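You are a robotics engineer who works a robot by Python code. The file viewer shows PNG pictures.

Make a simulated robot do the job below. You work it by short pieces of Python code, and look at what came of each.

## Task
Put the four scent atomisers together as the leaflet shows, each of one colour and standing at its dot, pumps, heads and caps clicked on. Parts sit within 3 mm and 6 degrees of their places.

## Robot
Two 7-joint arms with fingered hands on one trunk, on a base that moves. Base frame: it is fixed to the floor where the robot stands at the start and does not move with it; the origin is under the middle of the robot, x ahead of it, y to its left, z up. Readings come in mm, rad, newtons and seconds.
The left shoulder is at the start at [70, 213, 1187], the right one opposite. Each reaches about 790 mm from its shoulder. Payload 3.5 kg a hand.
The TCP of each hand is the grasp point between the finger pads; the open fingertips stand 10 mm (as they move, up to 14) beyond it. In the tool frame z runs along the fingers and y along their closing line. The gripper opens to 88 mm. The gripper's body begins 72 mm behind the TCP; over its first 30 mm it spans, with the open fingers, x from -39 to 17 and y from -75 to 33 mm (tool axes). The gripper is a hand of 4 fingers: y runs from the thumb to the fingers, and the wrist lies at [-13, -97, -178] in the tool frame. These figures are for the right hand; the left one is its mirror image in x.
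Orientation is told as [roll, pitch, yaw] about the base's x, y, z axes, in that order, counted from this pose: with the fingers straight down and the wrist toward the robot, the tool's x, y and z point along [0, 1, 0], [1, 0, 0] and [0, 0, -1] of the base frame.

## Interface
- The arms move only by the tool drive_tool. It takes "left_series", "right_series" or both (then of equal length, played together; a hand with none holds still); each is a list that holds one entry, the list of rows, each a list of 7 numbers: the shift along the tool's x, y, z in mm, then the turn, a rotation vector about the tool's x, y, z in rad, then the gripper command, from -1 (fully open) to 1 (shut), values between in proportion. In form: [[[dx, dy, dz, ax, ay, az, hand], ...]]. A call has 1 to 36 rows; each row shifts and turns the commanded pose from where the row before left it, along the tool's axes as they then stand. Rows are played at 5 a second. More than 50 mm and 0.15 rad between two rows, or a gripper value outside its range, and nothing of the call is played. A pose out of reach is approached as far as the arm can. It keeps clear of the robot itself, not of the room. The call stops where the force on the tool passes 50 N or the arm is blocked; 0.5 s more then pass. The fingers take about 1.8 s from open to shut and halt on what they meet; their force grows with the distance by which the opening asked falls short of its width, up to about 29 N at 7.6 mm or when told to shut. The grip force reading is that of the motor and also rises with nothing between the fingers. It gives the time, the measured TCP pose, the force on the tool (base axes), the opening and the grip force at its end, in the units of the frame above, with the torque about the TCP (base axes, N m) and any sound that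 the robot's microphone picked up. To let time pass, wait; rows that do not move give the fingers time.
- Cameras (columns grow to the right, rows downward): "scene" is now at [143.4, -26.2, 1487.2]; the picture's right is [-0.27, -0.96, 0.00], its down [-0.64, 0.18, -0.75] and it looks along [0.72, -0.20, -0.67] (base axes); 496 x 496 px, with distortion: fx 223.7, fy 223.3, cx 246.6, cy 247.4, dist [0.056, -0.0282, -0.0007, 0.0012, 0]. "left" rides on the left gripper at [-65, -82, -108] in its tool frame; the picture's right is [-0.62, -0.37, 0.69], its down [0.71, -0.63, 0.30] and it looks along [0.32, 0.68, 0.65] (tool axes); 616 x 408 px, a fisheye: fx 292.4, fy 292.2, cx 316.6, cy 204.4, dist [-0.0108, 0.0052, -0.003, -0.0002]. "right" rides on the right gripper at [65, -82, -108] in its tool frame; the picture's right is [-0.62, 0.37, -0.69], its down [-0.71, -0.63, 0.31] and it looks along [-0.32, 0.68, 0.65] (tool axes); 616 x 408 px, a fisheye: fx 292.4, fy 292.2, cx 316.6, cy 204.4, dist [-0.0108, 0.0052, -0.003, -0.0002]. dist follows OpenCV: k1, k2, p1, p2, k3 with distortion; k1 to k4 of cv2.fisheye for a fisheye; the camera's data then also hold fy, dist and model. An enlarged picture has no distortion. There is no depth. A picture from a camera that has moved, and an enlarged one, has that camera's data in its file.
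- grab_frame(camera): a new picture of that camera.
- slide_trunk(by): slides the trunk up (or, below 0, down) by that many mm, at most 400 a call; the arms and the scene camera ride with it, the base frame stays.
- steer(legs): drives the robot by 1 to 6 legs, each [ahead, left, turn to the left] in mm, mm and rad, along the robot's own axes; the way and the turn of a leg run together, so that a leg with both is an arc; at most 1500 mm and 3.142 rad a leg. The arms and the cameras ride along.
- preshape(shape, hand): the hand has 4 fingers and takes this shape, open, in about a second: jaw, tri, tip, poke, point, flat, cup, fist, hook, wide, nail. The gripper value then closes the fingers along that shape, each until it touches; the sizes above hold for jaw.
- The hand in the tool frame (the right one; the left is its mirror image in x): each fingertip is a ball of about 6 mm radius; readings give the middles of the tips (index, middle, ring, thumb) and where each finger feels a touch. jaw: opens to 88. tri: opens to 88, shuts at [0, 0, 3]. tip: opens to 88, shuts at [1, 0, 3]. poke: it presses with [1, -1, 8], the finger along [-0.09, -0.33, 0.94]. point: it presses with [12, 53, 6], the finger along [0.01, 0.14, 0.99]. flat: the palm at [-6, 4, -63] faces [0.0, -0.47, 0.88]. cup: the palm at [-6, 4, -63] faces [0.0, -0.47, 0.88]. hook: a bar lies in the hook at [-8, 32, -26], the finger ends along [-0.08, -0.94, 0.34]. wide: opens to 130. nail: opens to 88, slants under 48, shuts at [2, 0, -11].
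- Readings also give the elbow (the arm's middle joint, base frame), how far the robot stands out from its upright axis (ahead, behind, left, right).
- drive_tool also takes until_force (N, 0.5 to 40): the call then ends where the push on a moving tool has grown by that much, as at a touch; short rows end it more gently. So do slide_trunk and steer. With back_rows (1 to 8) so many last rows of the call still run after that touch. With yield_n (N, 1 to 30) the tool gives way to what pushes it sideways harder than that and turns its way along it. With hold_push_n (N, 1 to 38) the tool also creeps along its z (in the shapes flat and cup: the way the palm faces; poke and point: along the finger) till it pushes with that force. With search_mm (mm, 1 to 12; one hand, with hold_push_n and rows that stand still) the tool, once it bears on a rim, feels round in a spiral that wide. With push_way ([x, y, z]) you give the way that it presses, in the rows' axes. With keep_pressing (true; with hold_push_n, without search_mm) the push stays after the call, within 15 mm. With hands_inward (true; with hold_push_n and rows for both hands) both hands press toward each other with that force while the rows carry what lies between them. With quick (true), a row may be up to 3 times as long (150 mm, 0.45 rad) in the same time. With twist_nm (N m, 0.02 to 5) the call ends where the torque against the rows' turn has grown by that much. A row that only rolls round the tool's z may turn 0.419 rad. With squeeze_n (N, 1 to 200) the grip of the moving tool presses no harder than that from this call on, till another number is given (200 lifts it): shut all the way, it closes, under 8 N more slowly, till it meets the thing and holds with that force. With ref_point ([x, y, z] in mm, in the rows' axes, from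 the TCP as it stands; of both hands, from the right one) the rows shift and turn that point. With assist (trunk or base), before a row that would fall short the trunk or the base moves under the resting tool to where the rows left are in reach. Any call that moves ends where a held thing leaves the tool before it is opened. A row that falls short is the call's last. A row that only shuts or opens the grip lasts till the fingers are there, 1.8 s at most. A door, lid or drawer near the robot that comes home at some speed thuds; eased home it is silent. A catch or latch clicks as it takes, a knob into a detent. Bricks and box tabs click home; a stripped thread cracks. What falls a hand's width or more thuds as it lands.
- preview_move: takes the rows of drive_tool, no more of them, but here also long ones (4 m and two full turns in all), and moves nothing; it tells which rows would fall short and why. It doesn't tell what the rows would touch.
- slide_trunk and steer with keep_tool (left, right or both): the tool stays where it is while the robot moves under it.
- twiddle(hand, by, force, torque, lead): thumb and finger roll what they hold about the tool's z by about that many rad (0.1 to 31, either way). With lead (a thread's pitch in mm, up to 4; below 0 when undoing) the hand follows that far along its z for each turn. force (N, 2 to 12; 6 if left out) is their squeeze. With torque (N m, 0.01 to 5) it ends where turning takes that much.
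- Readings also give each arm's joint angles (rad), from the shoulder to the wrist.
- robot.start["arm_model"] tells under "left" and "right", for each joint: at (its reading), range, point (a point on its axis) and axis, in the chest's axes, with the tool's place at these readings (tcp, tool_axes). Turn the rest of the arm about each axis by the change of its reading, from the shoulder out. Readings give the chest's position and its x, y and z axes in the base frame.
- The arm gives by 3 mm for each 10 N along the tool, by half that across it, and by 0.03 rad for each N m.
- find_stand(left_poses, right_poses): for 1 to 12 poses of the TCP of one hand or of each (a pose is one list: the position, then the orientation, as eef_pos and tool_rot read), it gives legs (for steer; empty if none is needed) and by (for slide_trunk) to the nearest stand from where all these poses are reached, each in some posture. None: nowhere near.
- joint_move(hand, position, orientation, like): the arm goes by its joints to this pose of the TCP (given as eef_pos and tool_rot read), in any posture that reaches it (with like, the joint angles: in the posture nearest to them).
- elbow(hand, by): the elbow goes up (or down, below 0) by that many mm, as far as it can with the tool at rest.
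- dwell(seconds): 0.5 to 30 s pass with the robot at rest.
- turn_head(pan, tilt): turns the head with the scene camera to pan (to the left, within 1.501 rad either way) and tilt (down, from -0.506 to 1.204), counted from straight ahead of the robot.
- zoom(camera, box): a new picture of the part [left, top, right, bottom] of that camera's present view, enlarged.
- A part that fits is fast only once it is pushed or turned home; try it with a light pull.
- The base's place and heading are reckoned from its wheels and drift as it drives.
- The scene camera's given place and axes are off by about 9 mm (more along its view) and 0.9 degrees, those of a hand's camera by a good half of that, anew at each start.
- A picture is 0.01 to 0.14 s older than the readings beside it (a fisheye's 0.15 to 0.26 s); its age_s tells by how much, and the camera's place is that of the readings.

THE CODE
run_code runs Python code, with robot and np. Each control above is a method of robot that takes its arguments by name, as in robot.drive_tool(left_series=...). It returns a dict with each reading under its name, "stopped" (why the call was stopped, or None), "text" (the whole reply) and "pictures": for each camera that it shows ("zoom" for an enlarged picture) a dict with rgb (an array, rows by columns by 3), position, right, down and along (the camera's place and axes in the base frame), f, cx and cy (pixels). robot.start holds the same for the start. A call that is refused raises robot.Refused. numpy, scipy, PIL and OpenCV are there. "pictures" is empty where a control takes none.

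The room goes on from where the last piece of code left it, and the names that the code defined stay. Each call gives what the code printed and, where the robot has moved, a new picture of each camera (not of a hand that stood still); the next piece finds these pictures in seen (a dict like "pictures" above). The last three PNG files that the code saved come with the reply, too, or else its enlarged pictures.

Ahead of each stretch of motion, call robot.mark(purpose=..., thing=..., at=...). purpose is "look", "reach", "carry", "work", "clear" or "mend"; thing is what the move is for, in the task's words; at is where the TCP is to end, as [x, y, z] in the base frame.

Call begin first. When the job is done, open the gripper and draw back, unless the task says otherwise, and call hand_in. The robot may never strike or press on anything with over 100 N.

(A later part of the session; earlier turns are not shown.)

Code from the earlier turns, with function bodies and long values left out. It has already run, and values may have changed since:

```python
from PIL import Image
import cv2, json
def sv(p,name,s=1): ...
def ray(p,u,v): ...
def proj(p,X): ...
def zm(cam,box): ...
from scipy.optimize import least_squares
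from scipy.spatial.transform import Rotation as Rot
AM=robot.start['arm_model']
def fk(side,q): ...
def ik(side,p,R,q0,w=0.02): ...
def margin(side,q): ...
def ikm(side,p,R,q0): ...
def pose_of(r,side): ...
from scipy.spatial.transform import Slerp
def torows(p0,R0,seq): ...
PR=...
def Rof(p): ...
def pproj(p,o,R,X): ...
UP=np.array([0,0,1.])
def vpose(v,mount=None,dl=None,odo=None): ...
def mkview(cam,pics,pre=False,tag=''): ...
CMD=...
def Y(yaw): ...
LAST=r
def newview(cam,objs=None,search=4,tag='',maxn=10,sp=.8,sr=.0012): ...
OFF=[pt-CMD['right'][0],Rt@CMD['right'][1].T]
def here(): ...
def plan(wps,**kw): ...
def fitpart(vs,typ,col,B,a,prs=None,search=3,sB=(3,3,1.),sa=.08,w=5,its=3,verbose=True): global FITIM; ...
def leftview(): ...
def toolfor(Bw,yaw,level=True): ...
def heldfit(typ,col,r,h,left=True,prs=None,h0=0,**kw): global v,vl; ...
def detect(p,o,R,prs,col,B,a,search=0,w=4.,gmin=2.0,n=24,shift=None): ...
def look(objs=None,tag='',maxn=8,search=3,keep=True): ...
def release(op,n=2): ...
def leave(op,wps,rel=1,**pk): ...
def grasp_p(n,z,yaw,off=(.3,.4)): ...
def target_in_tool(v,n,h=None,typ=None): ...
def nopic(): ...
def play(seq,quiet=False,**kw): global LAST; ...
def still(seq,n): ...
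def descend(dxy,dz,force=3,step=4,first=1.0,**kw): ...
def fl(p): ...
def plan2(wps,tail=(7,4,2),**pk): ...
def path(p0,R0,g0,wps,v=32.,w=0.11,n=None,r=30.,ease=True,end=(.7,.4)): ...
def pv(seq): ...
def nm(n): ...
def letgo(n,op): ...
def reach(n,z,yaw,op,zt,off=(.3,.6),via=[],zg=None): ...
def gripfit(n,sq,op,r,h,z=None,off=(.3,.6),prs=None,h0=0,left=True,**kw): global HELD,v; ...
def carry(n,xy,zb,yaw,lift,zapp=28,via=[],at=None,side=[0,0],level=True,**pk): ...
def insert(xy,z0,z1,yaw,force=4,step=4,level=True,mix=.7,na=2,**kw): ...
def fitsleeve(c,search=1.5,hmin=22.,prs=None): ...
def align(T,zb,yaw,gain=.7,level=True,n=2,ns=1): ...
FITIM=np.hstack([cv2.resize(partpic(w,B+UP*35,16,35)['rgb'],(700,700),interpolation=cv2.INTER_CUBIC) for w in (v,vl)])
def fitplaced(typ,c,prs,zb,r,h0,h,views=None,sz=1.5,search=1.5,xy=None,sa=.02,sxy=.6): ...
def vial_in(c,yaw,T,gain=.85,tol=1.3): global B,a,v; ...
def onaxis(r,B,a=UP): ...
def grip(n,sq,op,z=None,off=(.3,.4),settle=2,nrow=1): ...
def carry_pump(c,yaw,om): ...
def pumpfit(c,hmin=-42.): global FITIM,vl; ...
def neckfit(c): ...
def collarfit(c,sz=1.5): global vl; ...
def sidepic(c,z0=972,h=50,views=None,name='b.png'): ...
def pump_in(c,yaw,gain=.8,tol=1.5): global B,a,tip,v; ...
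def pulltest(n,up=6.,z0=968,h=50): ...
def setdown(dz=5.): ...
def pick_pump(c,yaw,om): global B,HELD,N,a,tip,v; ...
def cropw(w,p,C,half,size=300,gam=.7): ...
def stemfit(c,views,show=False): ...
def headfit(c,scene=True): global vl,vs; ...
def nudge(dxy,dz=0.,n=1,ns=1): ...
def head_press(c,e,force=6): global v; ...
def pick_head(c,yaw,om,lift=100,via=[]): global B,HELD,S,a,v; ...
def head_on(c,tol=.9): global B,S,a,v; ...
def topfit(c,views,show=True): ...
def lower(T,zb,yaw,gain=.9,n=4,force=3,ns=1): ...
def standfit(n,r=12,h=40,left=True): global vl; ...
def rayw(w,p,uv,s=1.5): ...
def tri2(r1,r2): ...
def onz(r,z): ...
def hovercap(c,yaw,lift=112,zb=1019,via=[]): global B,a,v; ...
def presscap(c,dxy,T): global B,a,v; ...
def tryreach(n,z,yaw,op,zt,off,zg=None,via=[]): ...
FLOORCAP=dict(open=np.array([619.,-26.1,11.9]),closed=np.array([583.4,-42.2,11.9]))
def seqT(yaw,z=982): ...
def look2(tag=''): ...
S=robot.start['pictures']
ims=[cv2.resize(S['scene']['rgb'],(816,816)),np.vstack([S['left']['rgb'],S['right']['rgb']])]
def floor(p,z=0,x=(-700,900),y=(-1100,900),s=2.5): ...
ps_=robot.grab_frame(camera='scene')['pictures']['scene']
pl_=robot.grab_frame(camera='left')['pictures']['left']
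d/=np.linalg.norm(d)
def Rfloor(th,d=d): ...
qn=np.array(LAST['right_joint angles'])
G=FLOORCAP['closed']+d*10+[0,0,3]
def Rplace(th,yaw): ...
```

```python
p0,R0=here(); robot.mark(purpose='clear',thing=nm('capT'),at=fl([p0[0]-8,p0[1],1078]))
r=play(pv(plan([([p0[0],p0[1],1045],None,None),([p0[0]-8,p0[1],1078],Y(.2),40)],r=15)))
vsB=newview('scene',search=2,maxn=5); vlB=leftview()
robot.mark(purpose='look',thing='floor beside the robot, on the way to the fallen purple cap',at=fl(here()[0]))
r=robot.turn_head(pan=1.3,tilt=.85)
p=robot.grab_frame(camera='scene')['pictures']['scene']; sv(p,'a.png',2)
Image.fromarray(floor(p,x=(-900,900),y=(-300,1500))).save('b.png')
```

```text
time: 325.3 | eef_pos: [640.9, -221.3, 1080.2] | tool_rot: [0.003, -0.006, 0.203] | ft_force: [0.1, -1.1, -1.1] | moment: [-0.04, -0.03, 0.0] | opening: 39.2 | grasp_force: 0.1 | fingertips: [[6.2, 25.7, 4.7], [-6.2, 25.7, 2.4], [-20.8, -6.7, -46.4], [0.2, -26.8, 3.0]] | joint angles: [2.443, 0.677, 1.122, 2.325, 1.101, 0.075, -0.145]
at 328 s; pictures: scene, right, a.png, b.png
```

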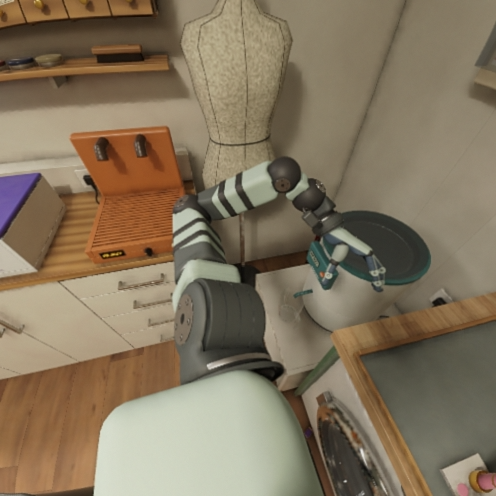

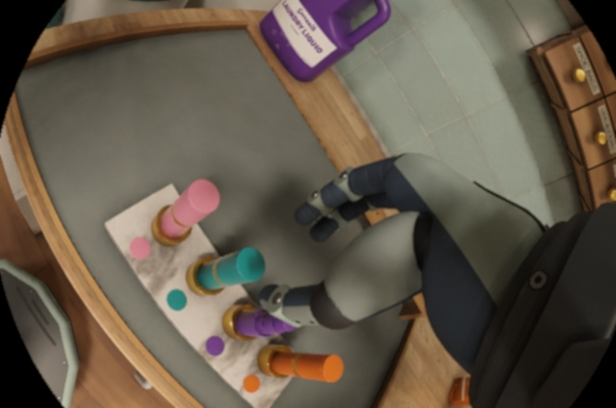

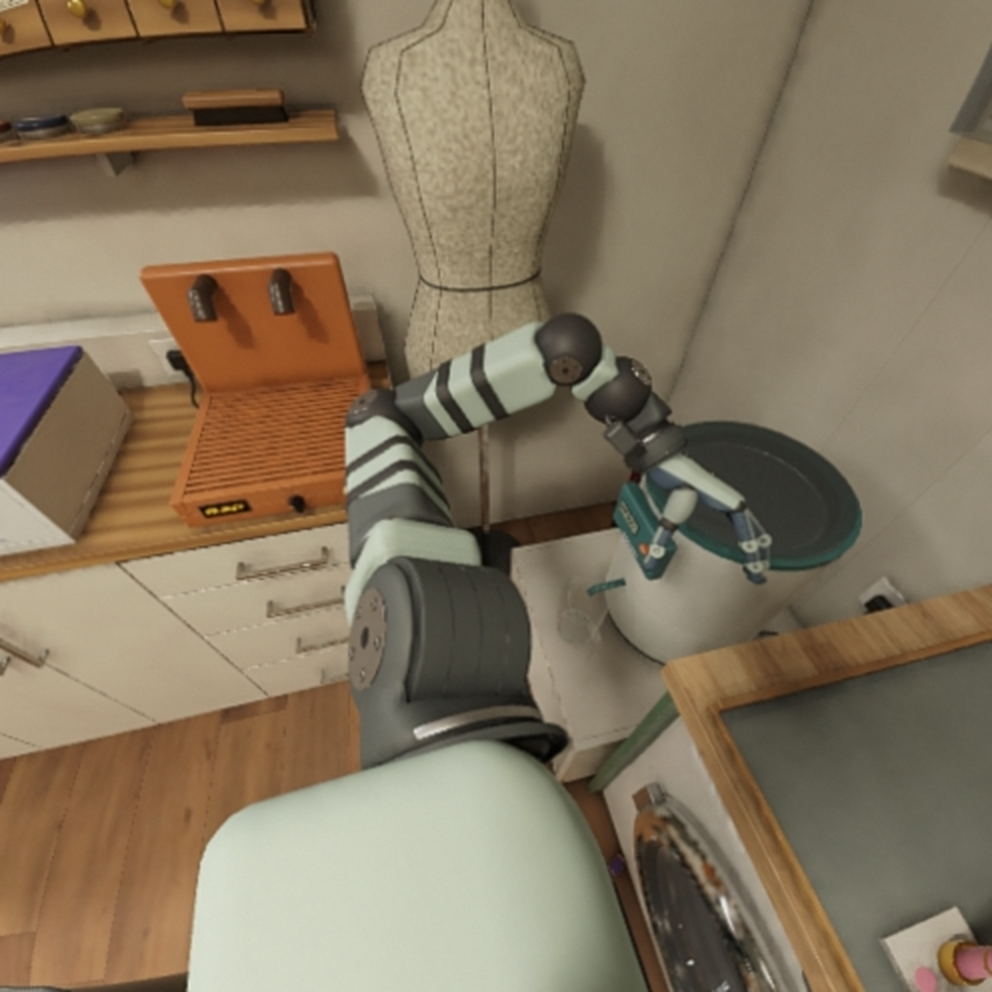

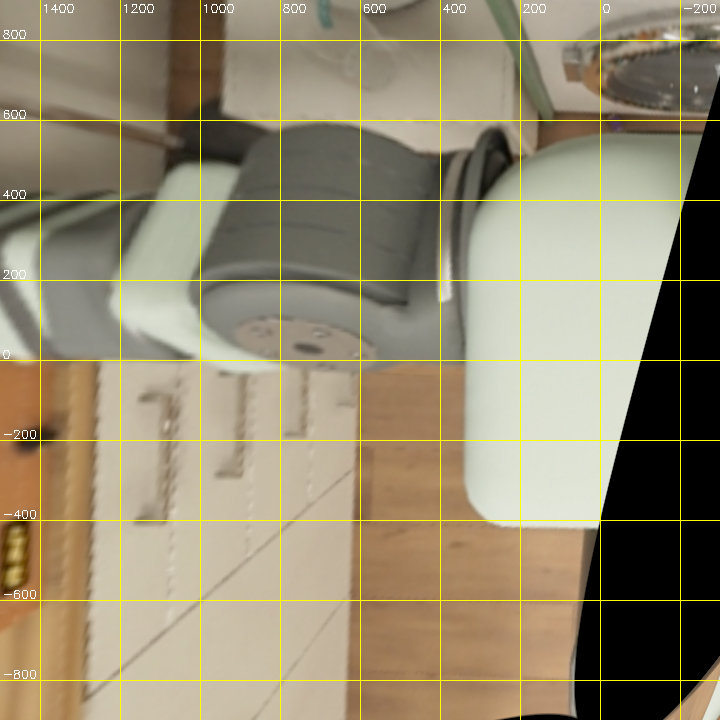

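```python
print({k:v_ for k,v_ in p.items() if k!='rgb'})
for n,uv,z in [('counter edge top',(10,571),905),('counter edge top',(340,512),905),('counter back end',(386,365),905),('front bottom',(10,757),100),('front bottom',(355,679),100),('front bottom z0',(355,679),0),('handle',(280,570),790)]:
    print(n,onz(ray(p,uv[0]/2-.25,uv[1]/2-.25),z))
ql=np.array(r['left_joint angles']); ch=np.array(r['chest position']); print(fk('left',ql)[2].round(), fk('left',ql)[0])
# self-motion of the left arm with the tool at rest
pl0,Rl0,_=fk('left',ql); rg=np.array(AM['left']['range'])
q=ql.copy()
for ez in (-60,-100,-140,-180,-220):
    def f(x):
        a,b,pts=fk('left',x); return np.r_[a-pl0,Rot.from_matrix(b@Rl0.T).as_rotvec()*300,(pts[3][2]-ez)*.2]
    s=least_squares(f,np.clip(q,rg[:,0]+.03,rg[:,1]-.03),bounds=(rg[:,0]+.02,rg[:,1]-.02)); q=s.x; pts=fk('left',q)[2]; print(ez,q,np.linalg.norm(s.fun[:6]).round(1),pts[3].round(),pts[4].round())
R=Rfloor(np.radians(45))
for h in (0,.2,.4,.6):
  for bx in (-20,40):
    for by in (-200,-140,-80,-20):
      Q=Rot.from_rotvec([0,0,h]).as_matrix(); ch=np.array([bx,by,460.])+Q@[3,-3.6,0]
      q,e=ikm('right',Q.T@(G-ch),Q.T@R,np.array([1.,.2,1.3,1.1,.2,1.1,0.]))
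      pts=fk('right',q)[2]@Q.T+ch; le=(Q@fk('left',ql)[2].T).T+ch
      if e<1: print(h,bx,by,'m %.2f'%margin('right',q).min(),q,'elbow',pts[3].round(),'left max y',(le[:,1].max()+71).round())
```

```text
{'position': array([ 284.7,  -11.7, 1476.8]), 'right': array([ 0.96, -0.27, -0.  ]), 'down': array([-0.2 , -0.73, -0.66]), 'along': array([ 0.17,  0.63, -0.75]), 'f': 223.7, 'cx': 246.6, 'cy': 247.4, 'fy': 223.3, 'dist': array([ 0.06, -0.03, -0.  ,  0.  ,  0.  ]), 'model': 'radial', 'age_s': 0.043}
counter edge top [-298.79  516.17  905.  ]
counter edge top [164.52 502.03 905.  ]
counter back end [286.15 911.78 905.  ]
front bottom [-893.47  595.6   100.  ]
front bottom [  9.43 555.91 100.  ]
front bottom z0 [-10.57 597.13   0.  ]
handle [ 33.22 498.5  790.  ]
[[ 67. 146.   0.]
 [ 67. 214.   0.]
 [ 55. 299. -19.]
 [ 53. 505. -51.]
 [243. 451.  53.]
 [297. 432.  10.]
 [317. 389. -19.]] [ 338.36  265.94 -100.24]
-60 [ 2.7   1.85  0.93  2.16  1.19 -0.65 -1.05] 0.0 [ 58. 504. -60.] [244. 452.  54.]
-100 [ 2.95  1.91  0.78  2.15  1.33 -0.61 -1.07] 1.2 [ 72. 498. -82.] [244. 454.  53.]
-140 [ 2.95  1.93  0.79  2.16  1.34 -0.61 -1.08] 3.6 [ 71. 497. -86.] [242. 455.  52.]
-180 [ 2.95  1.94  0.8   2.17  1.35 -0.61 -1.08] 5.9 [ 70. 496. -90.] [239. 455.  50.]
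-220 [ 2.95  1.96  0.81  2.17  1.36 -0.6  -1.08] 8.3 [ 69. 495. -94.] [237. 455.  48.]
0 -20 -80 m 0.17 [ 0.88 -0.23  1.49  0.59 -0.02  1.15 -0.24] elbow [ 266. -200.  280.] left max y 493.0
0 -20 -20 m 0.43 [ 0.91  0.03  1.47  0.93  0.03  1.22 -0.18] elbow [ 282. -216.  277.] left max y 553.0
0 40 -140 m 0.06 [ 0.82 -0.34  1.42  0.64 -0.05  1.31 -0.21] elbow [ 304. -231.  274.] left max y 433.0
0 40 -80 m 0.34 [ 0.84 -0.07  1.41  1.01 -0.14  1.4  -0.27] elbow [ 326. -248.  262.] left max y 493.0
0 40 -20 m 0.51 [ 0.78  0.11  1.41  1.18 -0.6   1.38 -0.7 ] elbow [ 316. -240.  246.] left max y 553.0
0.2 -20 -140 m 0.26 [ 0.88 -0.14  1.57  0.64  0.02  1.27 -0.15] elbow [ 296. -224.  278.] left max y 434.0
0.2 -20 -80 m 0.49 [0.96 0.09 1.49 0.95 0.44 1.32 0.29] elbow [ 329. -226.  290.] left max y 494.0
0.2 -20 -20 m 0.63 [1.06 0.22 1.35 1.11 0.74 1.25 0.67] elbow [ 348. -205.  311.] left max y 554.0
0.2 40 -200 m 0.07 [ 0.83 -0.33  1.52  0.55 -0.01  1.36 -0.13] elbow [ 323. -238.  278.] left max y 374.0
0.2 40 -140 m 0.38 [ 0.82 -0.02  1.49  1.   -0.14  1.5  -0.22] elbow [ 355. -260.  259.] left max y 434.0
0.2 40 -80 m 0.50 [0.91 0.13 1.53 1.18 0.71 1.51 0.56] elbow [ 383. -241.  278.] left max y 494.0
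0.2 40 -20 m 0.50 [0.91 0.33 1.5  1.37 0.74 1.51 0.61] elbow [ 389. -238.  283.] left max y 554.0
0.4 -20 -200 m 0.33 [ 0.89 -0.07  1.66  0.64  0.08  1.35 -0.06] elbow [ 320. -236.  278.] left max y 382.0
0.4 -20 -140 m 0.51 [0.98 0.11 1.55 0.88 0.78 1.34 0.65] elbow [ 358. -219.  296.] left max y 442.0
0.4 -20 -80 m 0.61 [0.96 0.32 1.56 1.14 0.86 1.39 0.74] elbow [ 373. -220.  296.] left max y 502.0
0.4 -20 -20 m 0.62 [0.96 0.52 1.52 1.33 0.83 1.38 0.76] elbow [ 379. -216.  304.] left max y 562.0
0.4 40 -200 m 0.41 [ 0.79  0.01  1.57  0.94 -0.34  1.56 -0.36] elbow [ 371. -265.  253.] left max y 382.0
0.4 40 -140 m 0.39 [ 0.77  0.19  1.45  1.17 -0.75  1.62 -0.64] elbow [ 387. -257.  246.] left max y 442.0
0.4 40 -80 m 0.36 [ 0.8   0.41  1.39  1.42 -0.6   1.65 -0.44] elbow [ 408. -259.  261.] left max y 502.0
0.4 40 -20 m 0.39 [ 0.82  0.61  1.34  1.59 -0.49  1.62 -0.29] elbow [ 415. -253.  279.] left max y 562.0
0.6 -20 -200 m 0.55 [0.96 0.17 1.67 0.82 0.92 1.38 0.79] elbow [ 374. -217.  295.] left max y 394.0
0.6 -20 -140 m 0.50 [0.85 0.41 1.79 1.16 0.89 1.51 0.73] elbow [ 390. -233.  279.] left max y 454.0
0.6 -20 -80 m 0.47 [0.75 0.63 1.82 1.4  0.76 1.54 0.63] elbow [ 394. -240.  279.] left max y 514.0
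0.6 -20 -20 m 0.52 [0.75 0.8  1.75 1.53 0.77 1.49 0.71] elbow [ 398. -227.  298.] left max y 574.0
0.6 40 -200 m 0.31 [ 0.76  0.24  1.53  1.14 -0.74  1.69 -0.59] elbow [ 410. -260.  246.] left max y 394.0
0.6 40 -140 m 0.27 [ 0.75  0.49  1.53  1.45 -0.41  1.73 -0.24] elbow [ 437. -267.  259.] left max y 454.0
0.6 40 -80 m 0.29 [ 0.73  0.68  1.5   1.63 -0.33  1.72 -0.12] elbow [ 447. -260.  274.] left max y 514.0
0.6 40 -20 m 0.34 [ 0.73  0.85  1.41  1.75 -0.32  1.67 -0.03] elbow [ 451. -246.  297.] left max y 574.0
at 328 s; pictures: none, as the robot has not moved
```

```python
def cr(p,box,k):
    im=cv2.resize(p['rgb'][box[1]:box[3],box[0]:box[2]],None,fx=k,fy=k,interpolation=cv2.INTER_CUBIC); return (255*(im/255.)**.8).astype(np.uint8)
A=cr(ps_,(155,335,295,425),7); Bm=cr(pl_,(350,230,480,400),5); C=cr(S['scene'],(190,295,320,400),7)
Image.fromarray(A).save('a.png'); Image.fromarray(Bm).save('b.png'); Image.fromarray(C).save('c.png')
```

```text
at 328 s; pictures: a.png, b.png, c.png
```

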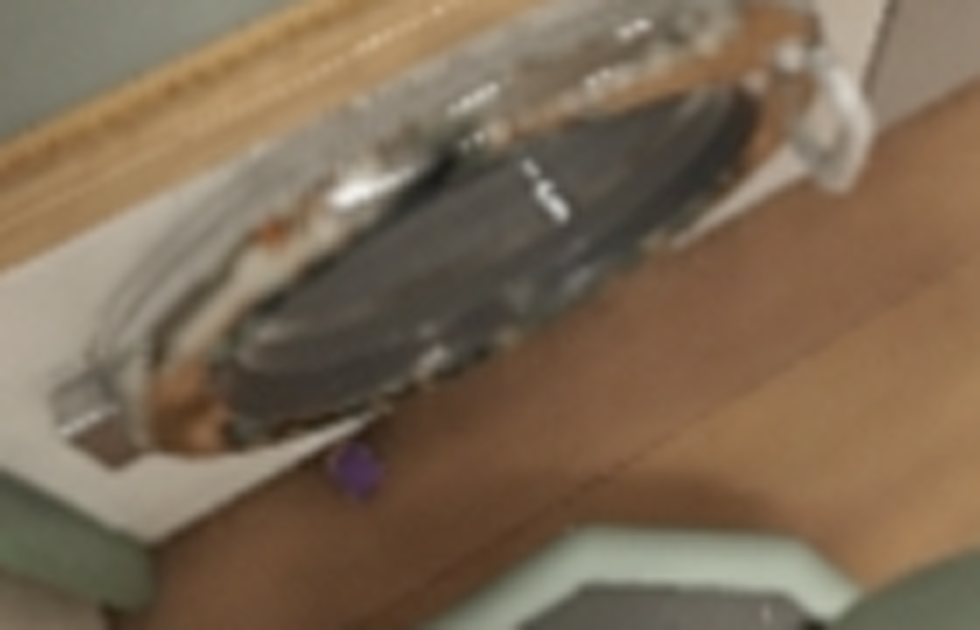

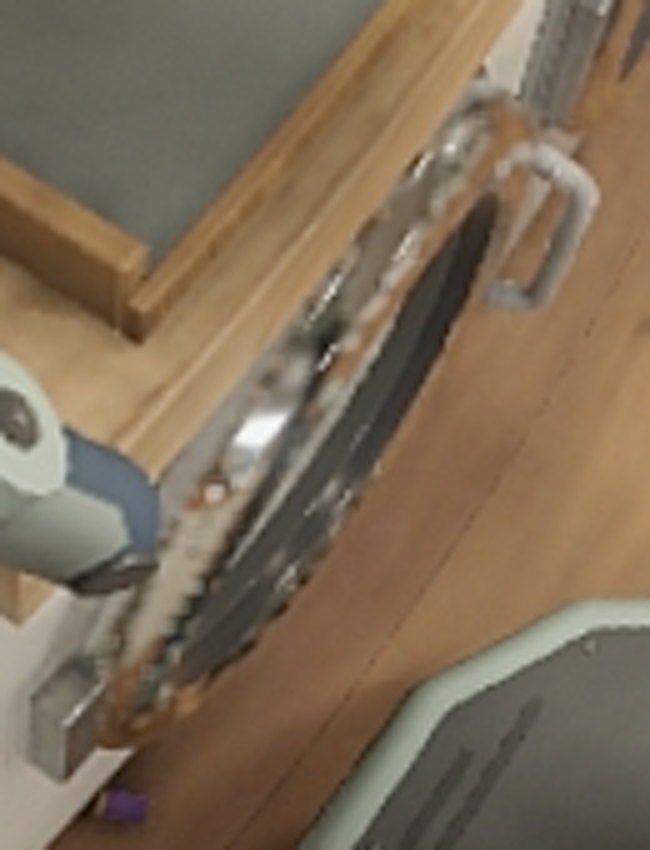

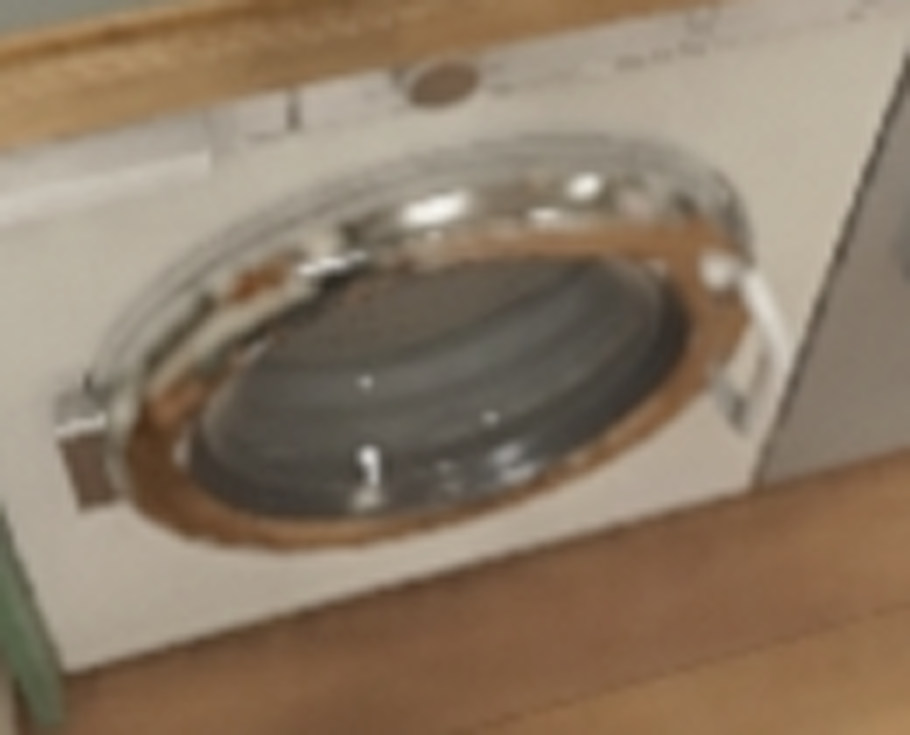

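```python
rA=lambda u: ray(ps_,155+u[0]/7-.5,335+u[1]/7-.5); rB=lambda u: ray(pl_,350+u[0]/5-.5,230+u[1]/5-.5)
for n,a_,b_ in [('handle top',(862,125),(590,197)),('handle bottom',(840,180),(535,300)),('hinge top front',(62,430),(66,720)),('handle root',(790,58),(505,165))]:
    print(n,*tri2(rA(a_),rB(b_)))
# door's front: the left camera sees the ring nearly edge on
for u in [(330,540),(400,440),(260,640)]:
    o,dd=rB(u); print([ (o+dd*(z-o[2])/dd[2]).round() for z in (250,300,350)])
def evalstand(bx,by,h,cz,pose=None):
    Q=Rot.from_rotvec([0,0,h]).as_matrix(); ch=np.array([bx,by,cz])+Q@[3,-3.6,0]; out=[]
    q=np.array([1.,.2,1.3,1.1,.6,1.1,.5])
    for P_ in (G,G-R[:,2]*70,G-R[:,2]*150):
        q,e=ikm('right',Q.T@(P_-ch),Q.T@R,q); pts=fk('right',q)[2]@Q.T+ch; out.append((e,margin('right',q).min(),pts[3],q))
    le=(Q@fk('left',ql)[2].T).T+ch
    return out,le[:,1].max()+71
for h in (.4,.5,.6):
  for bx in (-60,-30):
    for by in (-200,-170):
      for cz in (445,490):
        o_,ly=evalstand(bx,by,h,cz); print(h,bx,by,cz,' '.join('e%.0f m%.2f'%(x[0],x[1]) for x in o_),o_[0][3],o_[0][2].round(),'left',ly.round())
```

```text
handle top [ 530.82 -385.96  498.8 ] [np.float64(4.527788013473225), np.float64(4.527788013473085)]
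handle bottom [ 535.64 -385.81  380.24] [np.float64(7.133891274336457), np.float64(7.13389127433633)]
hinge top front [601.47  58.79 510.27] [np.float64(2.251305902583822), np.float64(2.251305902583634)]
handle root [ 583.26 -366.51  511.25] [np.float64(8.334935717808019), np.float64(8.334935717807777)]
[array([ 585., -221.,  250.]), array([ 579., -197.,  300.]), array([ 573., -173.,  350.])]
[array([ 584., -318.,  250.]), array([ 579., -289.,  300.]), array([ 573., -260.,  350.])]
[array([ 582., -130.,  250.]), array([ 577., -111.,  300.]), array([571., -92., 350.])]
0.4 -60 -200 445 e0 m0.21 e0 m0.45 e0 m0.10 [ 0.94 -0.19  1.72  0.32  0.02  1.16 -0.19] [ 270. -202.  283.] left 382.0
0.4 -60 -200 490 e22 m0.16 e0 m0.43 e0 m0.20 [ 0.89 -0.23  1.67  0.2  -0.    1.03 -0.15] [ 254. -197.  317.] left 382.0
0.4 -60 -170 445 e0 m0.42 e0 m0.39 e0 m0.10 [0.96 0.02 1.66 0.67 0.28 1.28 0.08] [ 305. -226.  279.] left 412.0
0.4 -60 -170 490 e6 m0.16 e0 m0.52 e0 m0.19 [ 0.88 -0.2   1.66  0.2  -0.    1.02 -0.14] [ 258. -175.  312.] left 412.0
0.4 -30 -200 445 e0 m0.35 e0 m0.31 e0 m0.02 [ 0.91 -0.05  1.68  0.68  0.13  1.36 -0.05] [ 319. -241.  270.] left 382.0
0.4 -30 -200 490 e7 m0.13 e0 m0.45 e0 m0.12 [ 0.86 -0.27  1.64  0.2  -0.    1.09 -0.11] [ 273. -191.  313.] left 382.0
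0.4 -30 -170 445 e0 m0.44 e0 m0.28 e0 m0.02 [0.99 0.04 1.62 0.79 0.62 1.35 0.43] [ 341. -229.  284.] left 412.0
0.4 -30 -170 490 e0 m0.35 e0 m0.43 e0 m0.11 [ 0.86 -0.05  1.61  0.56  0.07  1.24 -0.02] [ 307. -214.  300.] left 412.0
0.5 -60 -200 445 e0 m0.45 e0 m0.34 e0 m0.05 [0.98 0.05 1.68 0.64 0.44 1.29 0.25] [ 317. -224.  284.] left 390.0
0.5 -60 -200 490 e5 m0.16 e0 m0.55 e0 m0.15 [ 0.88 -0.16  1.72  0.2  -0.    1.06 -0.12] [ 267. -182.  312.] left 390.0
0.5 -60 -170 445 e0 m0.52 e0 m0.31 e0 m0.05 [1.04 0.12 1.57 0.73 0.77 1.24 0.61] [ 334. -210.  296.] left 420.0
0.5 -60 -170 490 e0 m0.47 e0 m0.49 e0 m0.15 [0.89 0.07 1.64 0.57 0.19 1.2  0.1 ] [ 304. -206.  305.] left 420.0
0.5 -30 -200 445 e0 m0.45 e0 m0.24 e10 m0.02 [1.   0.05 1.65 0.73 0.74 1.35 0.57] [ 349. -224.  288.] left 390.0
0.5 -30 -200 490 e0 m0.39 e0 m0.38 e0 m0.07 [ 0.86 -0.01  1.66  0.56  0.11  1.27  0.03] [ 317. -220.  300.] left 390.0
0.5 -30 -170 445 e0 m0.56 e0 m0.23 e10 m0.02 [0.99 0.16 1.65 0.88 0.89 1.37 0.72] [ 363. -222.  287.] left 420.0
0.5 -30 -170 490 e0 m0.49 e0 m0.35 e0 m0.07 [0.93 0.09 1.55 0.7  0.55 1.27 0.49] [ 343. -210.  313.] left 420.0
0.6 -60 -200 445 e0 m0.56 e0 m0.27 e1 m0.02 [1.04 0.16 1.61 0.7  0.85 1.25 0.7 ] [ 341. -208.  297.] left 394.0
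0.6 -60 -200 490 e0 m0.51 e0 m0.43 e0 m0.11 [0.9  0.11 1.68 0.56 0.29 1.23 0.2 ] [ 314. -209.  308.] left 394.0
0.6 -60 -170 445 e0 m0.54 e0 m0.27 e0 m0.02 [1.02 0.28 1.63 0.87 0.92 1.3  0.78] [ 356. -211.  295.] left 424.0
0.6 -60 -170 490 e0 m0.58 e0 m0.39 e0 m0.11 [0.97 0.18 1.51 0.65 0.68 1.17 0.65] [ 334. -191.  323.] left 424.0
0.6 -30 -200 445 e0 m0.53 e0 m0.19 e18 m0.02 [0.98 0.19 1.71 0.85 0.94 1.4  0.77] [ 370. -222.  285.] left 394.0
0.6 -30 -200 490 e0 m0.51 e0 m0.31 e0 m0.03 [0.94 0.11 1.58 0.65 0.65 1.27 0.61] [ 349. -206.  316.] left 394.0
0.6 -30 -170 445 e0 m0.53 e0 m0.19 e17 m0.02 [0.91 0.32 1.79 1.03 0.93 1.48 0.74] [ 380. -232.  275.] left 424.0
0.6 -30 -170 490 e0 m0.60 e0 m0.29 e0 m0.04 [0.96 0.2  1.53 0.78 0.84 1.26 0.83] [ 366. -197.  320.] left 424.0
at 328 s; pictures: none, as the robot has not moved
```

```python
def arc(disp,th):
    M=np.array([[np.sin(th),-(1-np.cos(th))],[1-np.cos(th),np.sin(th)]])/th; return np.linalg.solve(M,disp)
BASE0=np.array([207.2,-92.7,0.]); al=arc(np.array([-35,-168])-BASE0[:2],.45); print(al)
robot.mark(purpose='mend',thing='purple cap (fallen to the floor)',at=fl([412,-95,1080]))
robot.turn_head(pan=-.2,tilt=.95)
r=robot.steer(legs=[[float(al[0]),float(al[1]),.45]]); print(r['text'])
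```

```text
[-255.04  -19.53]
time: 332.0
left_eef_pos: [161.8, 219.3, 1085.3]
left_tool_rot: [-0.758, -0.101, 0.01]
left_ft_force: [-1.1, 0.2, 0.1]
left_moment: [-0.01, 0.01, -0.03]
left_opening: 87.7
left_grasp_force: 0.1
left_shape: jaw
left_fingertips: [[-3.6, 48.9, 1.6], [8.5, 50.7, 2.4], [23.3, 50.5, 0.1], [0.0, -50.0, 1.2]]
left_joint angles: [2.571, 1.826, 1.019, 2.164, 1.133, -0.658, -1.042]
left_elbow: [-198.2, 307.6, 1133.9]
right_eef_pos: [416.5, -91.0, 1079.9]
right_tool_rot: [0.004, -0.002, 0.66]
right_ft_force: [-0.1, -0.1, 0.0]
right_moment: [-0.02, 0.01, 0.02]
right_opening: 39.3
right_grasp_force: 0.1
right_shape: tri
right_fingertips: [[6.2, 25.7, 4.7], [-6.2, 25.7, 2.4], [-20.8, -6.7, -46.4], [0.2, -26.8, 3.0]]
right_joint angles: [2.443, 0.677, 1.122, 2.32, 1.101, 0.068, -0.15]
right_elbow: [352.5, -402.7, 1367.5]
trunk travel left (down, up): [-751.0, 89.0]
robot x, y, heading: [-28.9, -173.2, 0.458]
stands out: [490.0, 265.0, 571.0, 448.0]
chest position: [-25.8, -168.5, 1187.7]
chest axes: [[0.8967, 0.4426, -0.0021], [-0.4427, 0.8967, -0.0009], [0.0015, 0.0017, 1.0]]
head pan, tilt: [-0.201, 0.949]
at 332 s; pictures: scene, right, left
```

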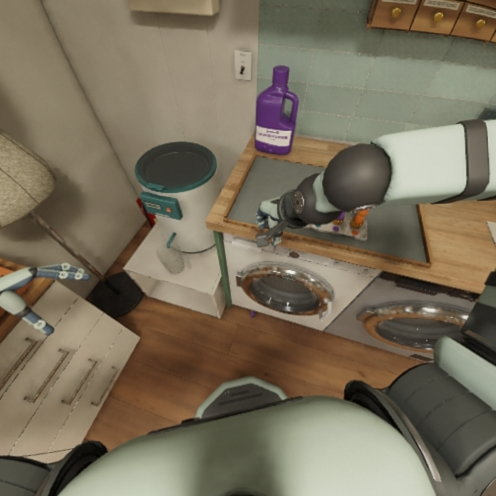

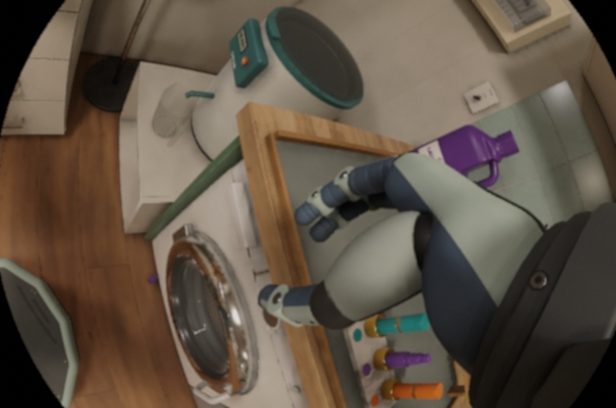

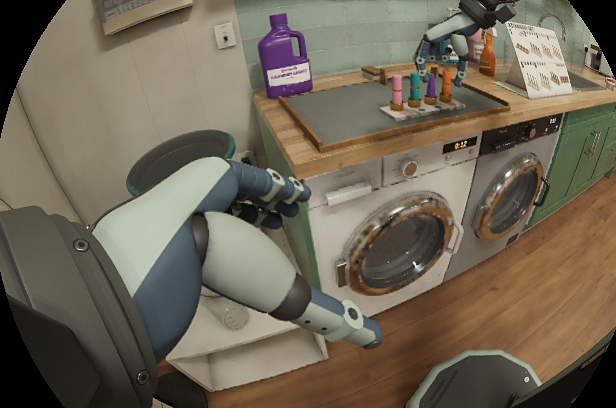

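```python
p=seen['scene']; print('cabinet corner',onz(ray(p,140,336),100),onz(ray(p,140,336),0),'cap',onz(ray(p,253,314.5),12))
robot.mark(purpose='mend',thing='purple cap (fallen to the floor)',at=fl([416,-91,364]))
r=robot.slide_trunk(by=-400); print(r['stopped'],r['right_eef_pos'])
assert not r['stopped']
r=robot.slide_trunk(by=-316); print(r['text'])
```

```text
cabinet corner [273.24 557.71 100.  ] [286.13 607.62   0.  ] cap [589.06 -40.58  12.  ]
None [417.8, -94.0, 681.5]
time: 341.5
left_eef_pos: [161.3, 219.4, 370.1]
left_tool_rot: [-0.758, -0.101, 0.01]
left_ft_force: [0.4, 1.3, -0.8]
left_moment: [0.02, -0.01, -0.01]
left_opening: 87.7
left_grasp_force: 0.1
left_shape: jaw
left_fingertips: [[-3.6, 48.9, 1.6], [8.5, 50.7, 2.4], [23.3, 50.5, 0.1], [0.0, -50.0, 1.2]]
left_joint angles: [2.571, 1.826, 1.018, 2.164, 1.133, -0.658, -1.044]
left_elbow: [-198.8, 307.2, 423.3]
right_eef_pos: [415.7, -92.5, 364.7]
right_tool_rot: [0.004, -0.002, 0.66]
right_ft_force: [0.3, -0.2, -0.2]
right_moment: [0.03, -0.02, -0.04]
right_opening: 39.3
right_grasp_force: 0.0
right_shape: tri
right_fingertips: [[6.2, 25.7, 4.7], [-6.2, 25.7, 2.4], [-20.8, -6.7, -46.4], [0.2, -26.8, 3.0]]
right_joint angles: [2.442, 0.679, 1.121, 2.316, 1.1, 0.07, -0.154]
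right_elbow: [351.2, -409.2, 653.3]
trunk travel left (down, up): [-35.0, 805.0]
robot x, y, heading: [-28.8, -173.2, 0.458]
stands out: [490.0, 265.0, 570.0, 449.0]
chest position: [-27.5, -170.0, 473.6]
chest axes: [[0.8967, 0.4426, -0.002], [-0.4426, 0.8967, -0.0009], [0.0013, 0.0017, 1.0]]
head pan, tilt: [-0.201, 0.949]
at 342 s; pictures: scene, right, left
```

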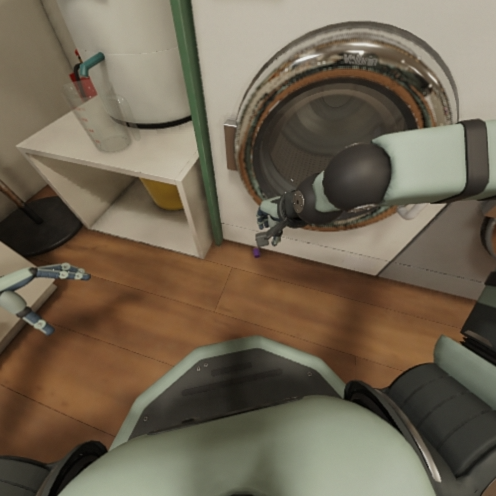

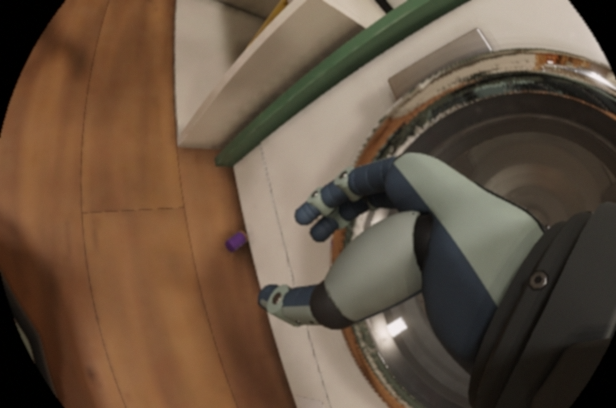

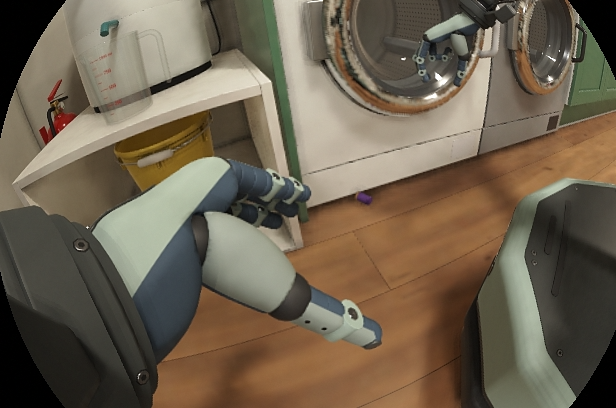

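```python
print(PR['cap'])
LAST=r; CMD['right']=pose_of(r,'right'); OFF[0]=np.zeros(3); OFF[1]=np.eye(3)
def rawview(cam):
    full=robot.grab_frame(camera=cam)['pictures'][cam]; w=mkview(cam,[full]); w['full']=full; return w
def axpic(w,B,a,r=12,h=40,mins=60):
    C=B+a*h/2; uv=proj(w['full'],C)[0]; rng=np.linalg.norm(C-w['full']['position']); cam=w['cam']; W,H=(496,496) if cam=='scene' else (616,408)
    s=min(H,max(mins,2.3*np.hypot(r,h/2)/rng*w['full']['f']+14)); c=np.clip(uv,s/2,[W-s/2,H-s/2]); return zm(cam,[c[0]-s/2,c[1]-s/2,c[0]+s/2,c[1]+s/2])
W3=[rawview(c) for c in ('right','left','scene')]
P3=[axpic(w,FLOORCAP['open'],-d,mins=50) for w in W3]
for w,p in zip(W3,P3): w['o']=np.array(p['position'],float); w['R']=Rof(p)
ims=[]
for w,p in zip(W3,P3):
    o,Rc=vpose(w); uv,_=pproj(p,o,Rc,np.array([FLOORCAP['open'],FLOORCAP['closed']])); k=600/p['rgb'].shape[1]; im=cv2.resize(p['rgb'],(600,600))
    for u in uv: cv2.circle(im,tuple((u*k).astype(int)),4,(0,255,0),1)
    ims.append(im)
Image.fromarray(np.hstack(ims)).save('a.png')
```

```text
[('far', 'cap_h', None, 'cap_r', 'c'), ('near', 'cap_b', None, 'cap_r', 'c'), ('side', 'cap_b', 'cap_h', 'cap_r', 'c')]
at 342 s; pictures: a.png
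```

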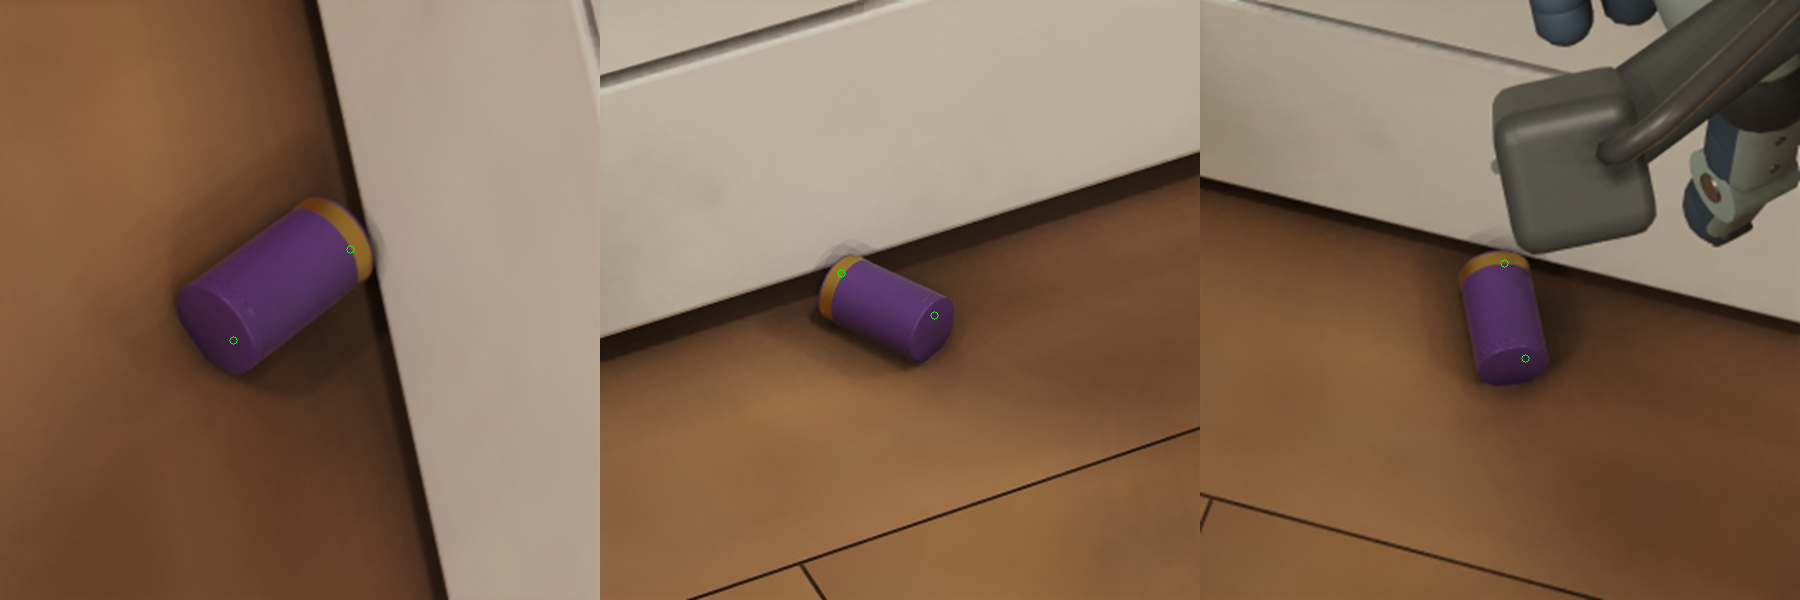

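```python
B0=FLOORCAP['open']+[-2,5,0]
for sub in ([0],[1],[2],[0,1,2]):
    Bf,af=fitpart([(W3[i],P3[i]) for i in sub],'cap','V',B0,-d,search=5,sB=(6,6,.5 if len(sub)==1 else 3),sa=.05); print(sub,af,np.degrees(np.arctan2(-af[1],-af[0])))
Image.fromarray(FITIM).save('a.png')
d=-af*[1,1,0]; d/=np.linalg.norm(d); TH=np.radians(45); Rf=Rfloor(TH,d)
closed=Bf+af*39.5; G=closed+d*10; G[2]=15.; print(G)
p0,R0=here(); pre=G-Rf[:,2]*42+[0,0,12]
mid=np.array([490,-80,170.])
seq=plan2([(mid,Slerp([0,1],Rot.from_matrix([R0,Rf]))(.8).as_matrix(),42),(pre,Rf,44)],r=40,tail=(7,4,2)); print(len(seq),pre)
print(robot.preview_move(right_series=[torows(*CMD['right'],seq+[(G,Rf,0.)])])['text'])
Q=Rot.from_rotvec([0,0,.458]).as_matrix(); ch=np.array([-27.5,-170,473.6]); q=np.array(r['right_joint angles'])
for P_,R_,g_ in seq+[(G,Rf,0)]:
    q,e=ik('right',Q.T@(P_-ch),Q.T@R_,q); pts=fk('right',q)[2]@Q.T+ch; print(P_.round(),q,'%.1f'%e,'elbow',pts[3].round(),'wr',pts[4].round(),'cam',(P_+R_@[65,-82,-108]).round())
```

```text
fit capV B [616.1  -22.83  11.67] tilt mrad [-914.18 -404.64] sd [0.47 0.24 0.48] [31.89  8.47] med 0.46 n 96 inl 96
[0] [-0.91 -0.4  -0.02] 23.875458921984567
fit capV B [614.45 -22.93  11.71] tilt mrad [-912.27 -408.16] sd [0.72 0.46 0.49] [26.75 25.88] med 1.08 n 96 inl 88
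[1] [-0.91 -0.41 -0.03] 24.104204304842824
fit capV B [615.19 -22.99  11.8 ] tilt mrad [-915.95 -400.97] sd [0.67 0.35 0.5 ] [38.1  12.45] med 0.47 n 96 inl 96
[2] [-0.92 -0.4   0.02] 23.642103482334523
fit capV B [616.37 -22.83  10.76] tilt mrad [-915.85 -401.47] sd [0.2  0.15 0.51] [19.04  6.98] med 0.68 n 288 inl 233
[0, 1, 2] [-0.92 -0.4  -0.01] 23.670265135601454
[589.35 -34.68  15.  ]
23 [562.15 -46.6   56.7 ]
every row is in reach
right fingertips at the last pose, as now bent (base frame): [[608.0, -55.0, 17.0], [598.0, -59.0, 8.0], [544.0, -48.0, 33.0], [582.0, -9.0, 13.0]]
[418. -92. 360.] [ 2.42  0.67  1.11  2.32  1.1   0.11 -0.11] 0.0 elbow [ 354. -400.  652.] wr [ 316. -187.  598.] cam [313. -90. 468.]
[421. -92. 350.] [ 2.4   0.65  1.09  2.34  1.11  0.19 -0.02] 0.0 elbow [ 357. -394.  649.] wr [ 315. -184.  587.] cam [316. -86. 457.]
[426. -91. 337.] [2.36 0.62 1.06 2.36 1.13 0.29 0.13] 0.0 elbow [ 362. -383.  646.] wr [ 313. -179.  570.] cam [320. -80. 443.]
[432. -90. 323.] [2.33 0.58 1.03 2.38 1.15 0.38 0.29] 0.0 elbow [ 367. -368.  643.] wr [ 310. -171.  554.] cam [326. -74. 428.]
[437. -89. 309.] [2.29 0.52 1.   2.38 1.19 0.47 0.46] 0.0 elbow [ 372. -349.  639.] wr [ 307. -161.  536.] cam [331. -68. 414.]
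[442. -88. 295.] [2.25 0.45 0.97 2.37 1.23 0.54 0.65] 0.0 elbow [ 376. -326.  635.] wr [ 304. -150.  517.] cam [337. -62. 400.]
[447. -87. 282.] [2.2  0.37 0.93 2.36 1.29 0.6  0.85] 0.0 elbow [ 378. -301.  628.] wr [ 299. -137.  498.] cam [344. -56. 387.]
[453. -86. 268.] [2.15 0.29 0.89 2.33 1.35 0.64 1.05] 0.0 elbow [ 379. -275.  618.] wr [ 295. -124.  477.] cam [351. -51. 373.]
[458. -85. 254.] [2.1  0.21 0.86 2.29 1.4  0.66 1.25] 0.0 elbow [ 379. -249.  606.] wr [ 290. -111.  455.] cam [359. -45. 360.]
[463. -85. 241.] [2.07 0.11 0.8  2.24 1.42 0.65 1.43] 0.0 elbow [ 373. -222.  598.] wr [286. -99. 433.] cam [367. -40. 347.]
[468. -84. 227.] [2.04 0.02 0.74 2.19 1.42 0.63 1.6 ] 0.0 elbow [ 365. -197.  588.] wr [283. -88. 412.] cam [375. -35. 335.]
[474. -83. 213.] [ 2.   -0.06  0.69  2.13  1.42  0.59  1.74] 0.0 elbow [ 359. -177.  576.] wr [281. -77. 392.] cam [384. -31. 322.]
[479. -82. 199.] [ 1.95 -0.12  0.65  2.06  1.42  0.55  1.85] 0.0 elbow [ 354. -161.  562.] wr [281. -66. 373.] cam [393. -27. 310.]
[484. -81. 186.] [ 1.9  -0.16  0.62  1.98  1.42  0.51  1.95] 0.0 elbow [ 350. -149.  546.] wr [283. -55. 355.] cam [402. -24. 298.]
[492. -78. 169.] [ 1.84 -0.19  0.6   1.87  1.42  0.48  2.01] 0.0 elbow [ 349. -141.  527.] wr [289. -42. 336.] cam [415. -19. 283.]
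[505. -73. 147.] [ 1.75 -0.21  0.58  1.72  1.4   0.45  2.02] 0.0 elbow [ 349. -136.  503.] wr [302. -27. 313.] cam [431. -12. 263.]
[521. -66. 122.] [ 1.66 -0.23  0.55  1.53  1.36  0.42  2.  ] 0.0 elbow [ 347. -132.  474.] wr [319. -11. 288.] cam [451.  -4. 240.]
[537. -58.  96.] [ 1.55 -0.25  0.52  1.3   1.32  0.38  1.96] 0.0 elbow [ 341. -128.  443.] wr [337.   4. 263.] cam [472.   5. 216.]
[549. -53.  78.] [ 1.46 -0.28  0.49  1.12  1.29  0.35  1.92] 0.0 elbow [ 333. -125.  419.] wr [349.  14. 245.] cam [486.  10. 199.]
[555. -50.  67.] [ 1.41 -0.29  0.47  1.    1.27  0.32  1.89] 0.0 elbow [ 327. -123.  404.] wr [356.  20. 235.] cam [495.  13. 190.]
[559. -48.  62.] [ 1.38 -0.3   0.46  0.95  1.25  0.31  1.87] 0.0 elbow [ 324. -123.  397.] wr [359.  21. 229.] cam [498.  15. 184.]
[561. -47.  58.] [ 1.37 -0.3   0.45  0.92  1.24  0.3   1.85] 0.0 elbow [ 322. -123.  393.] wr [360.  21. 226.] cam [500.  16. 181.]
[562. -47.  57.] [ 1.36 -0.31  0.44  0.9   1.24  0.3   1.84] 0.0 elbow [ 321. -123.  390.] wr [361.  22. 225.] cam [501.  16. 179.]
[589. -35.  15.] [ 1.03 -0.29  0.93  0.19  0.99  0.68  1.08] 0.1 elbow [ 284. -134.  317.] wr [409.  10. 201.] cam [529.  28. 137.]
at 342 s; pictures: scene, a.png
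```

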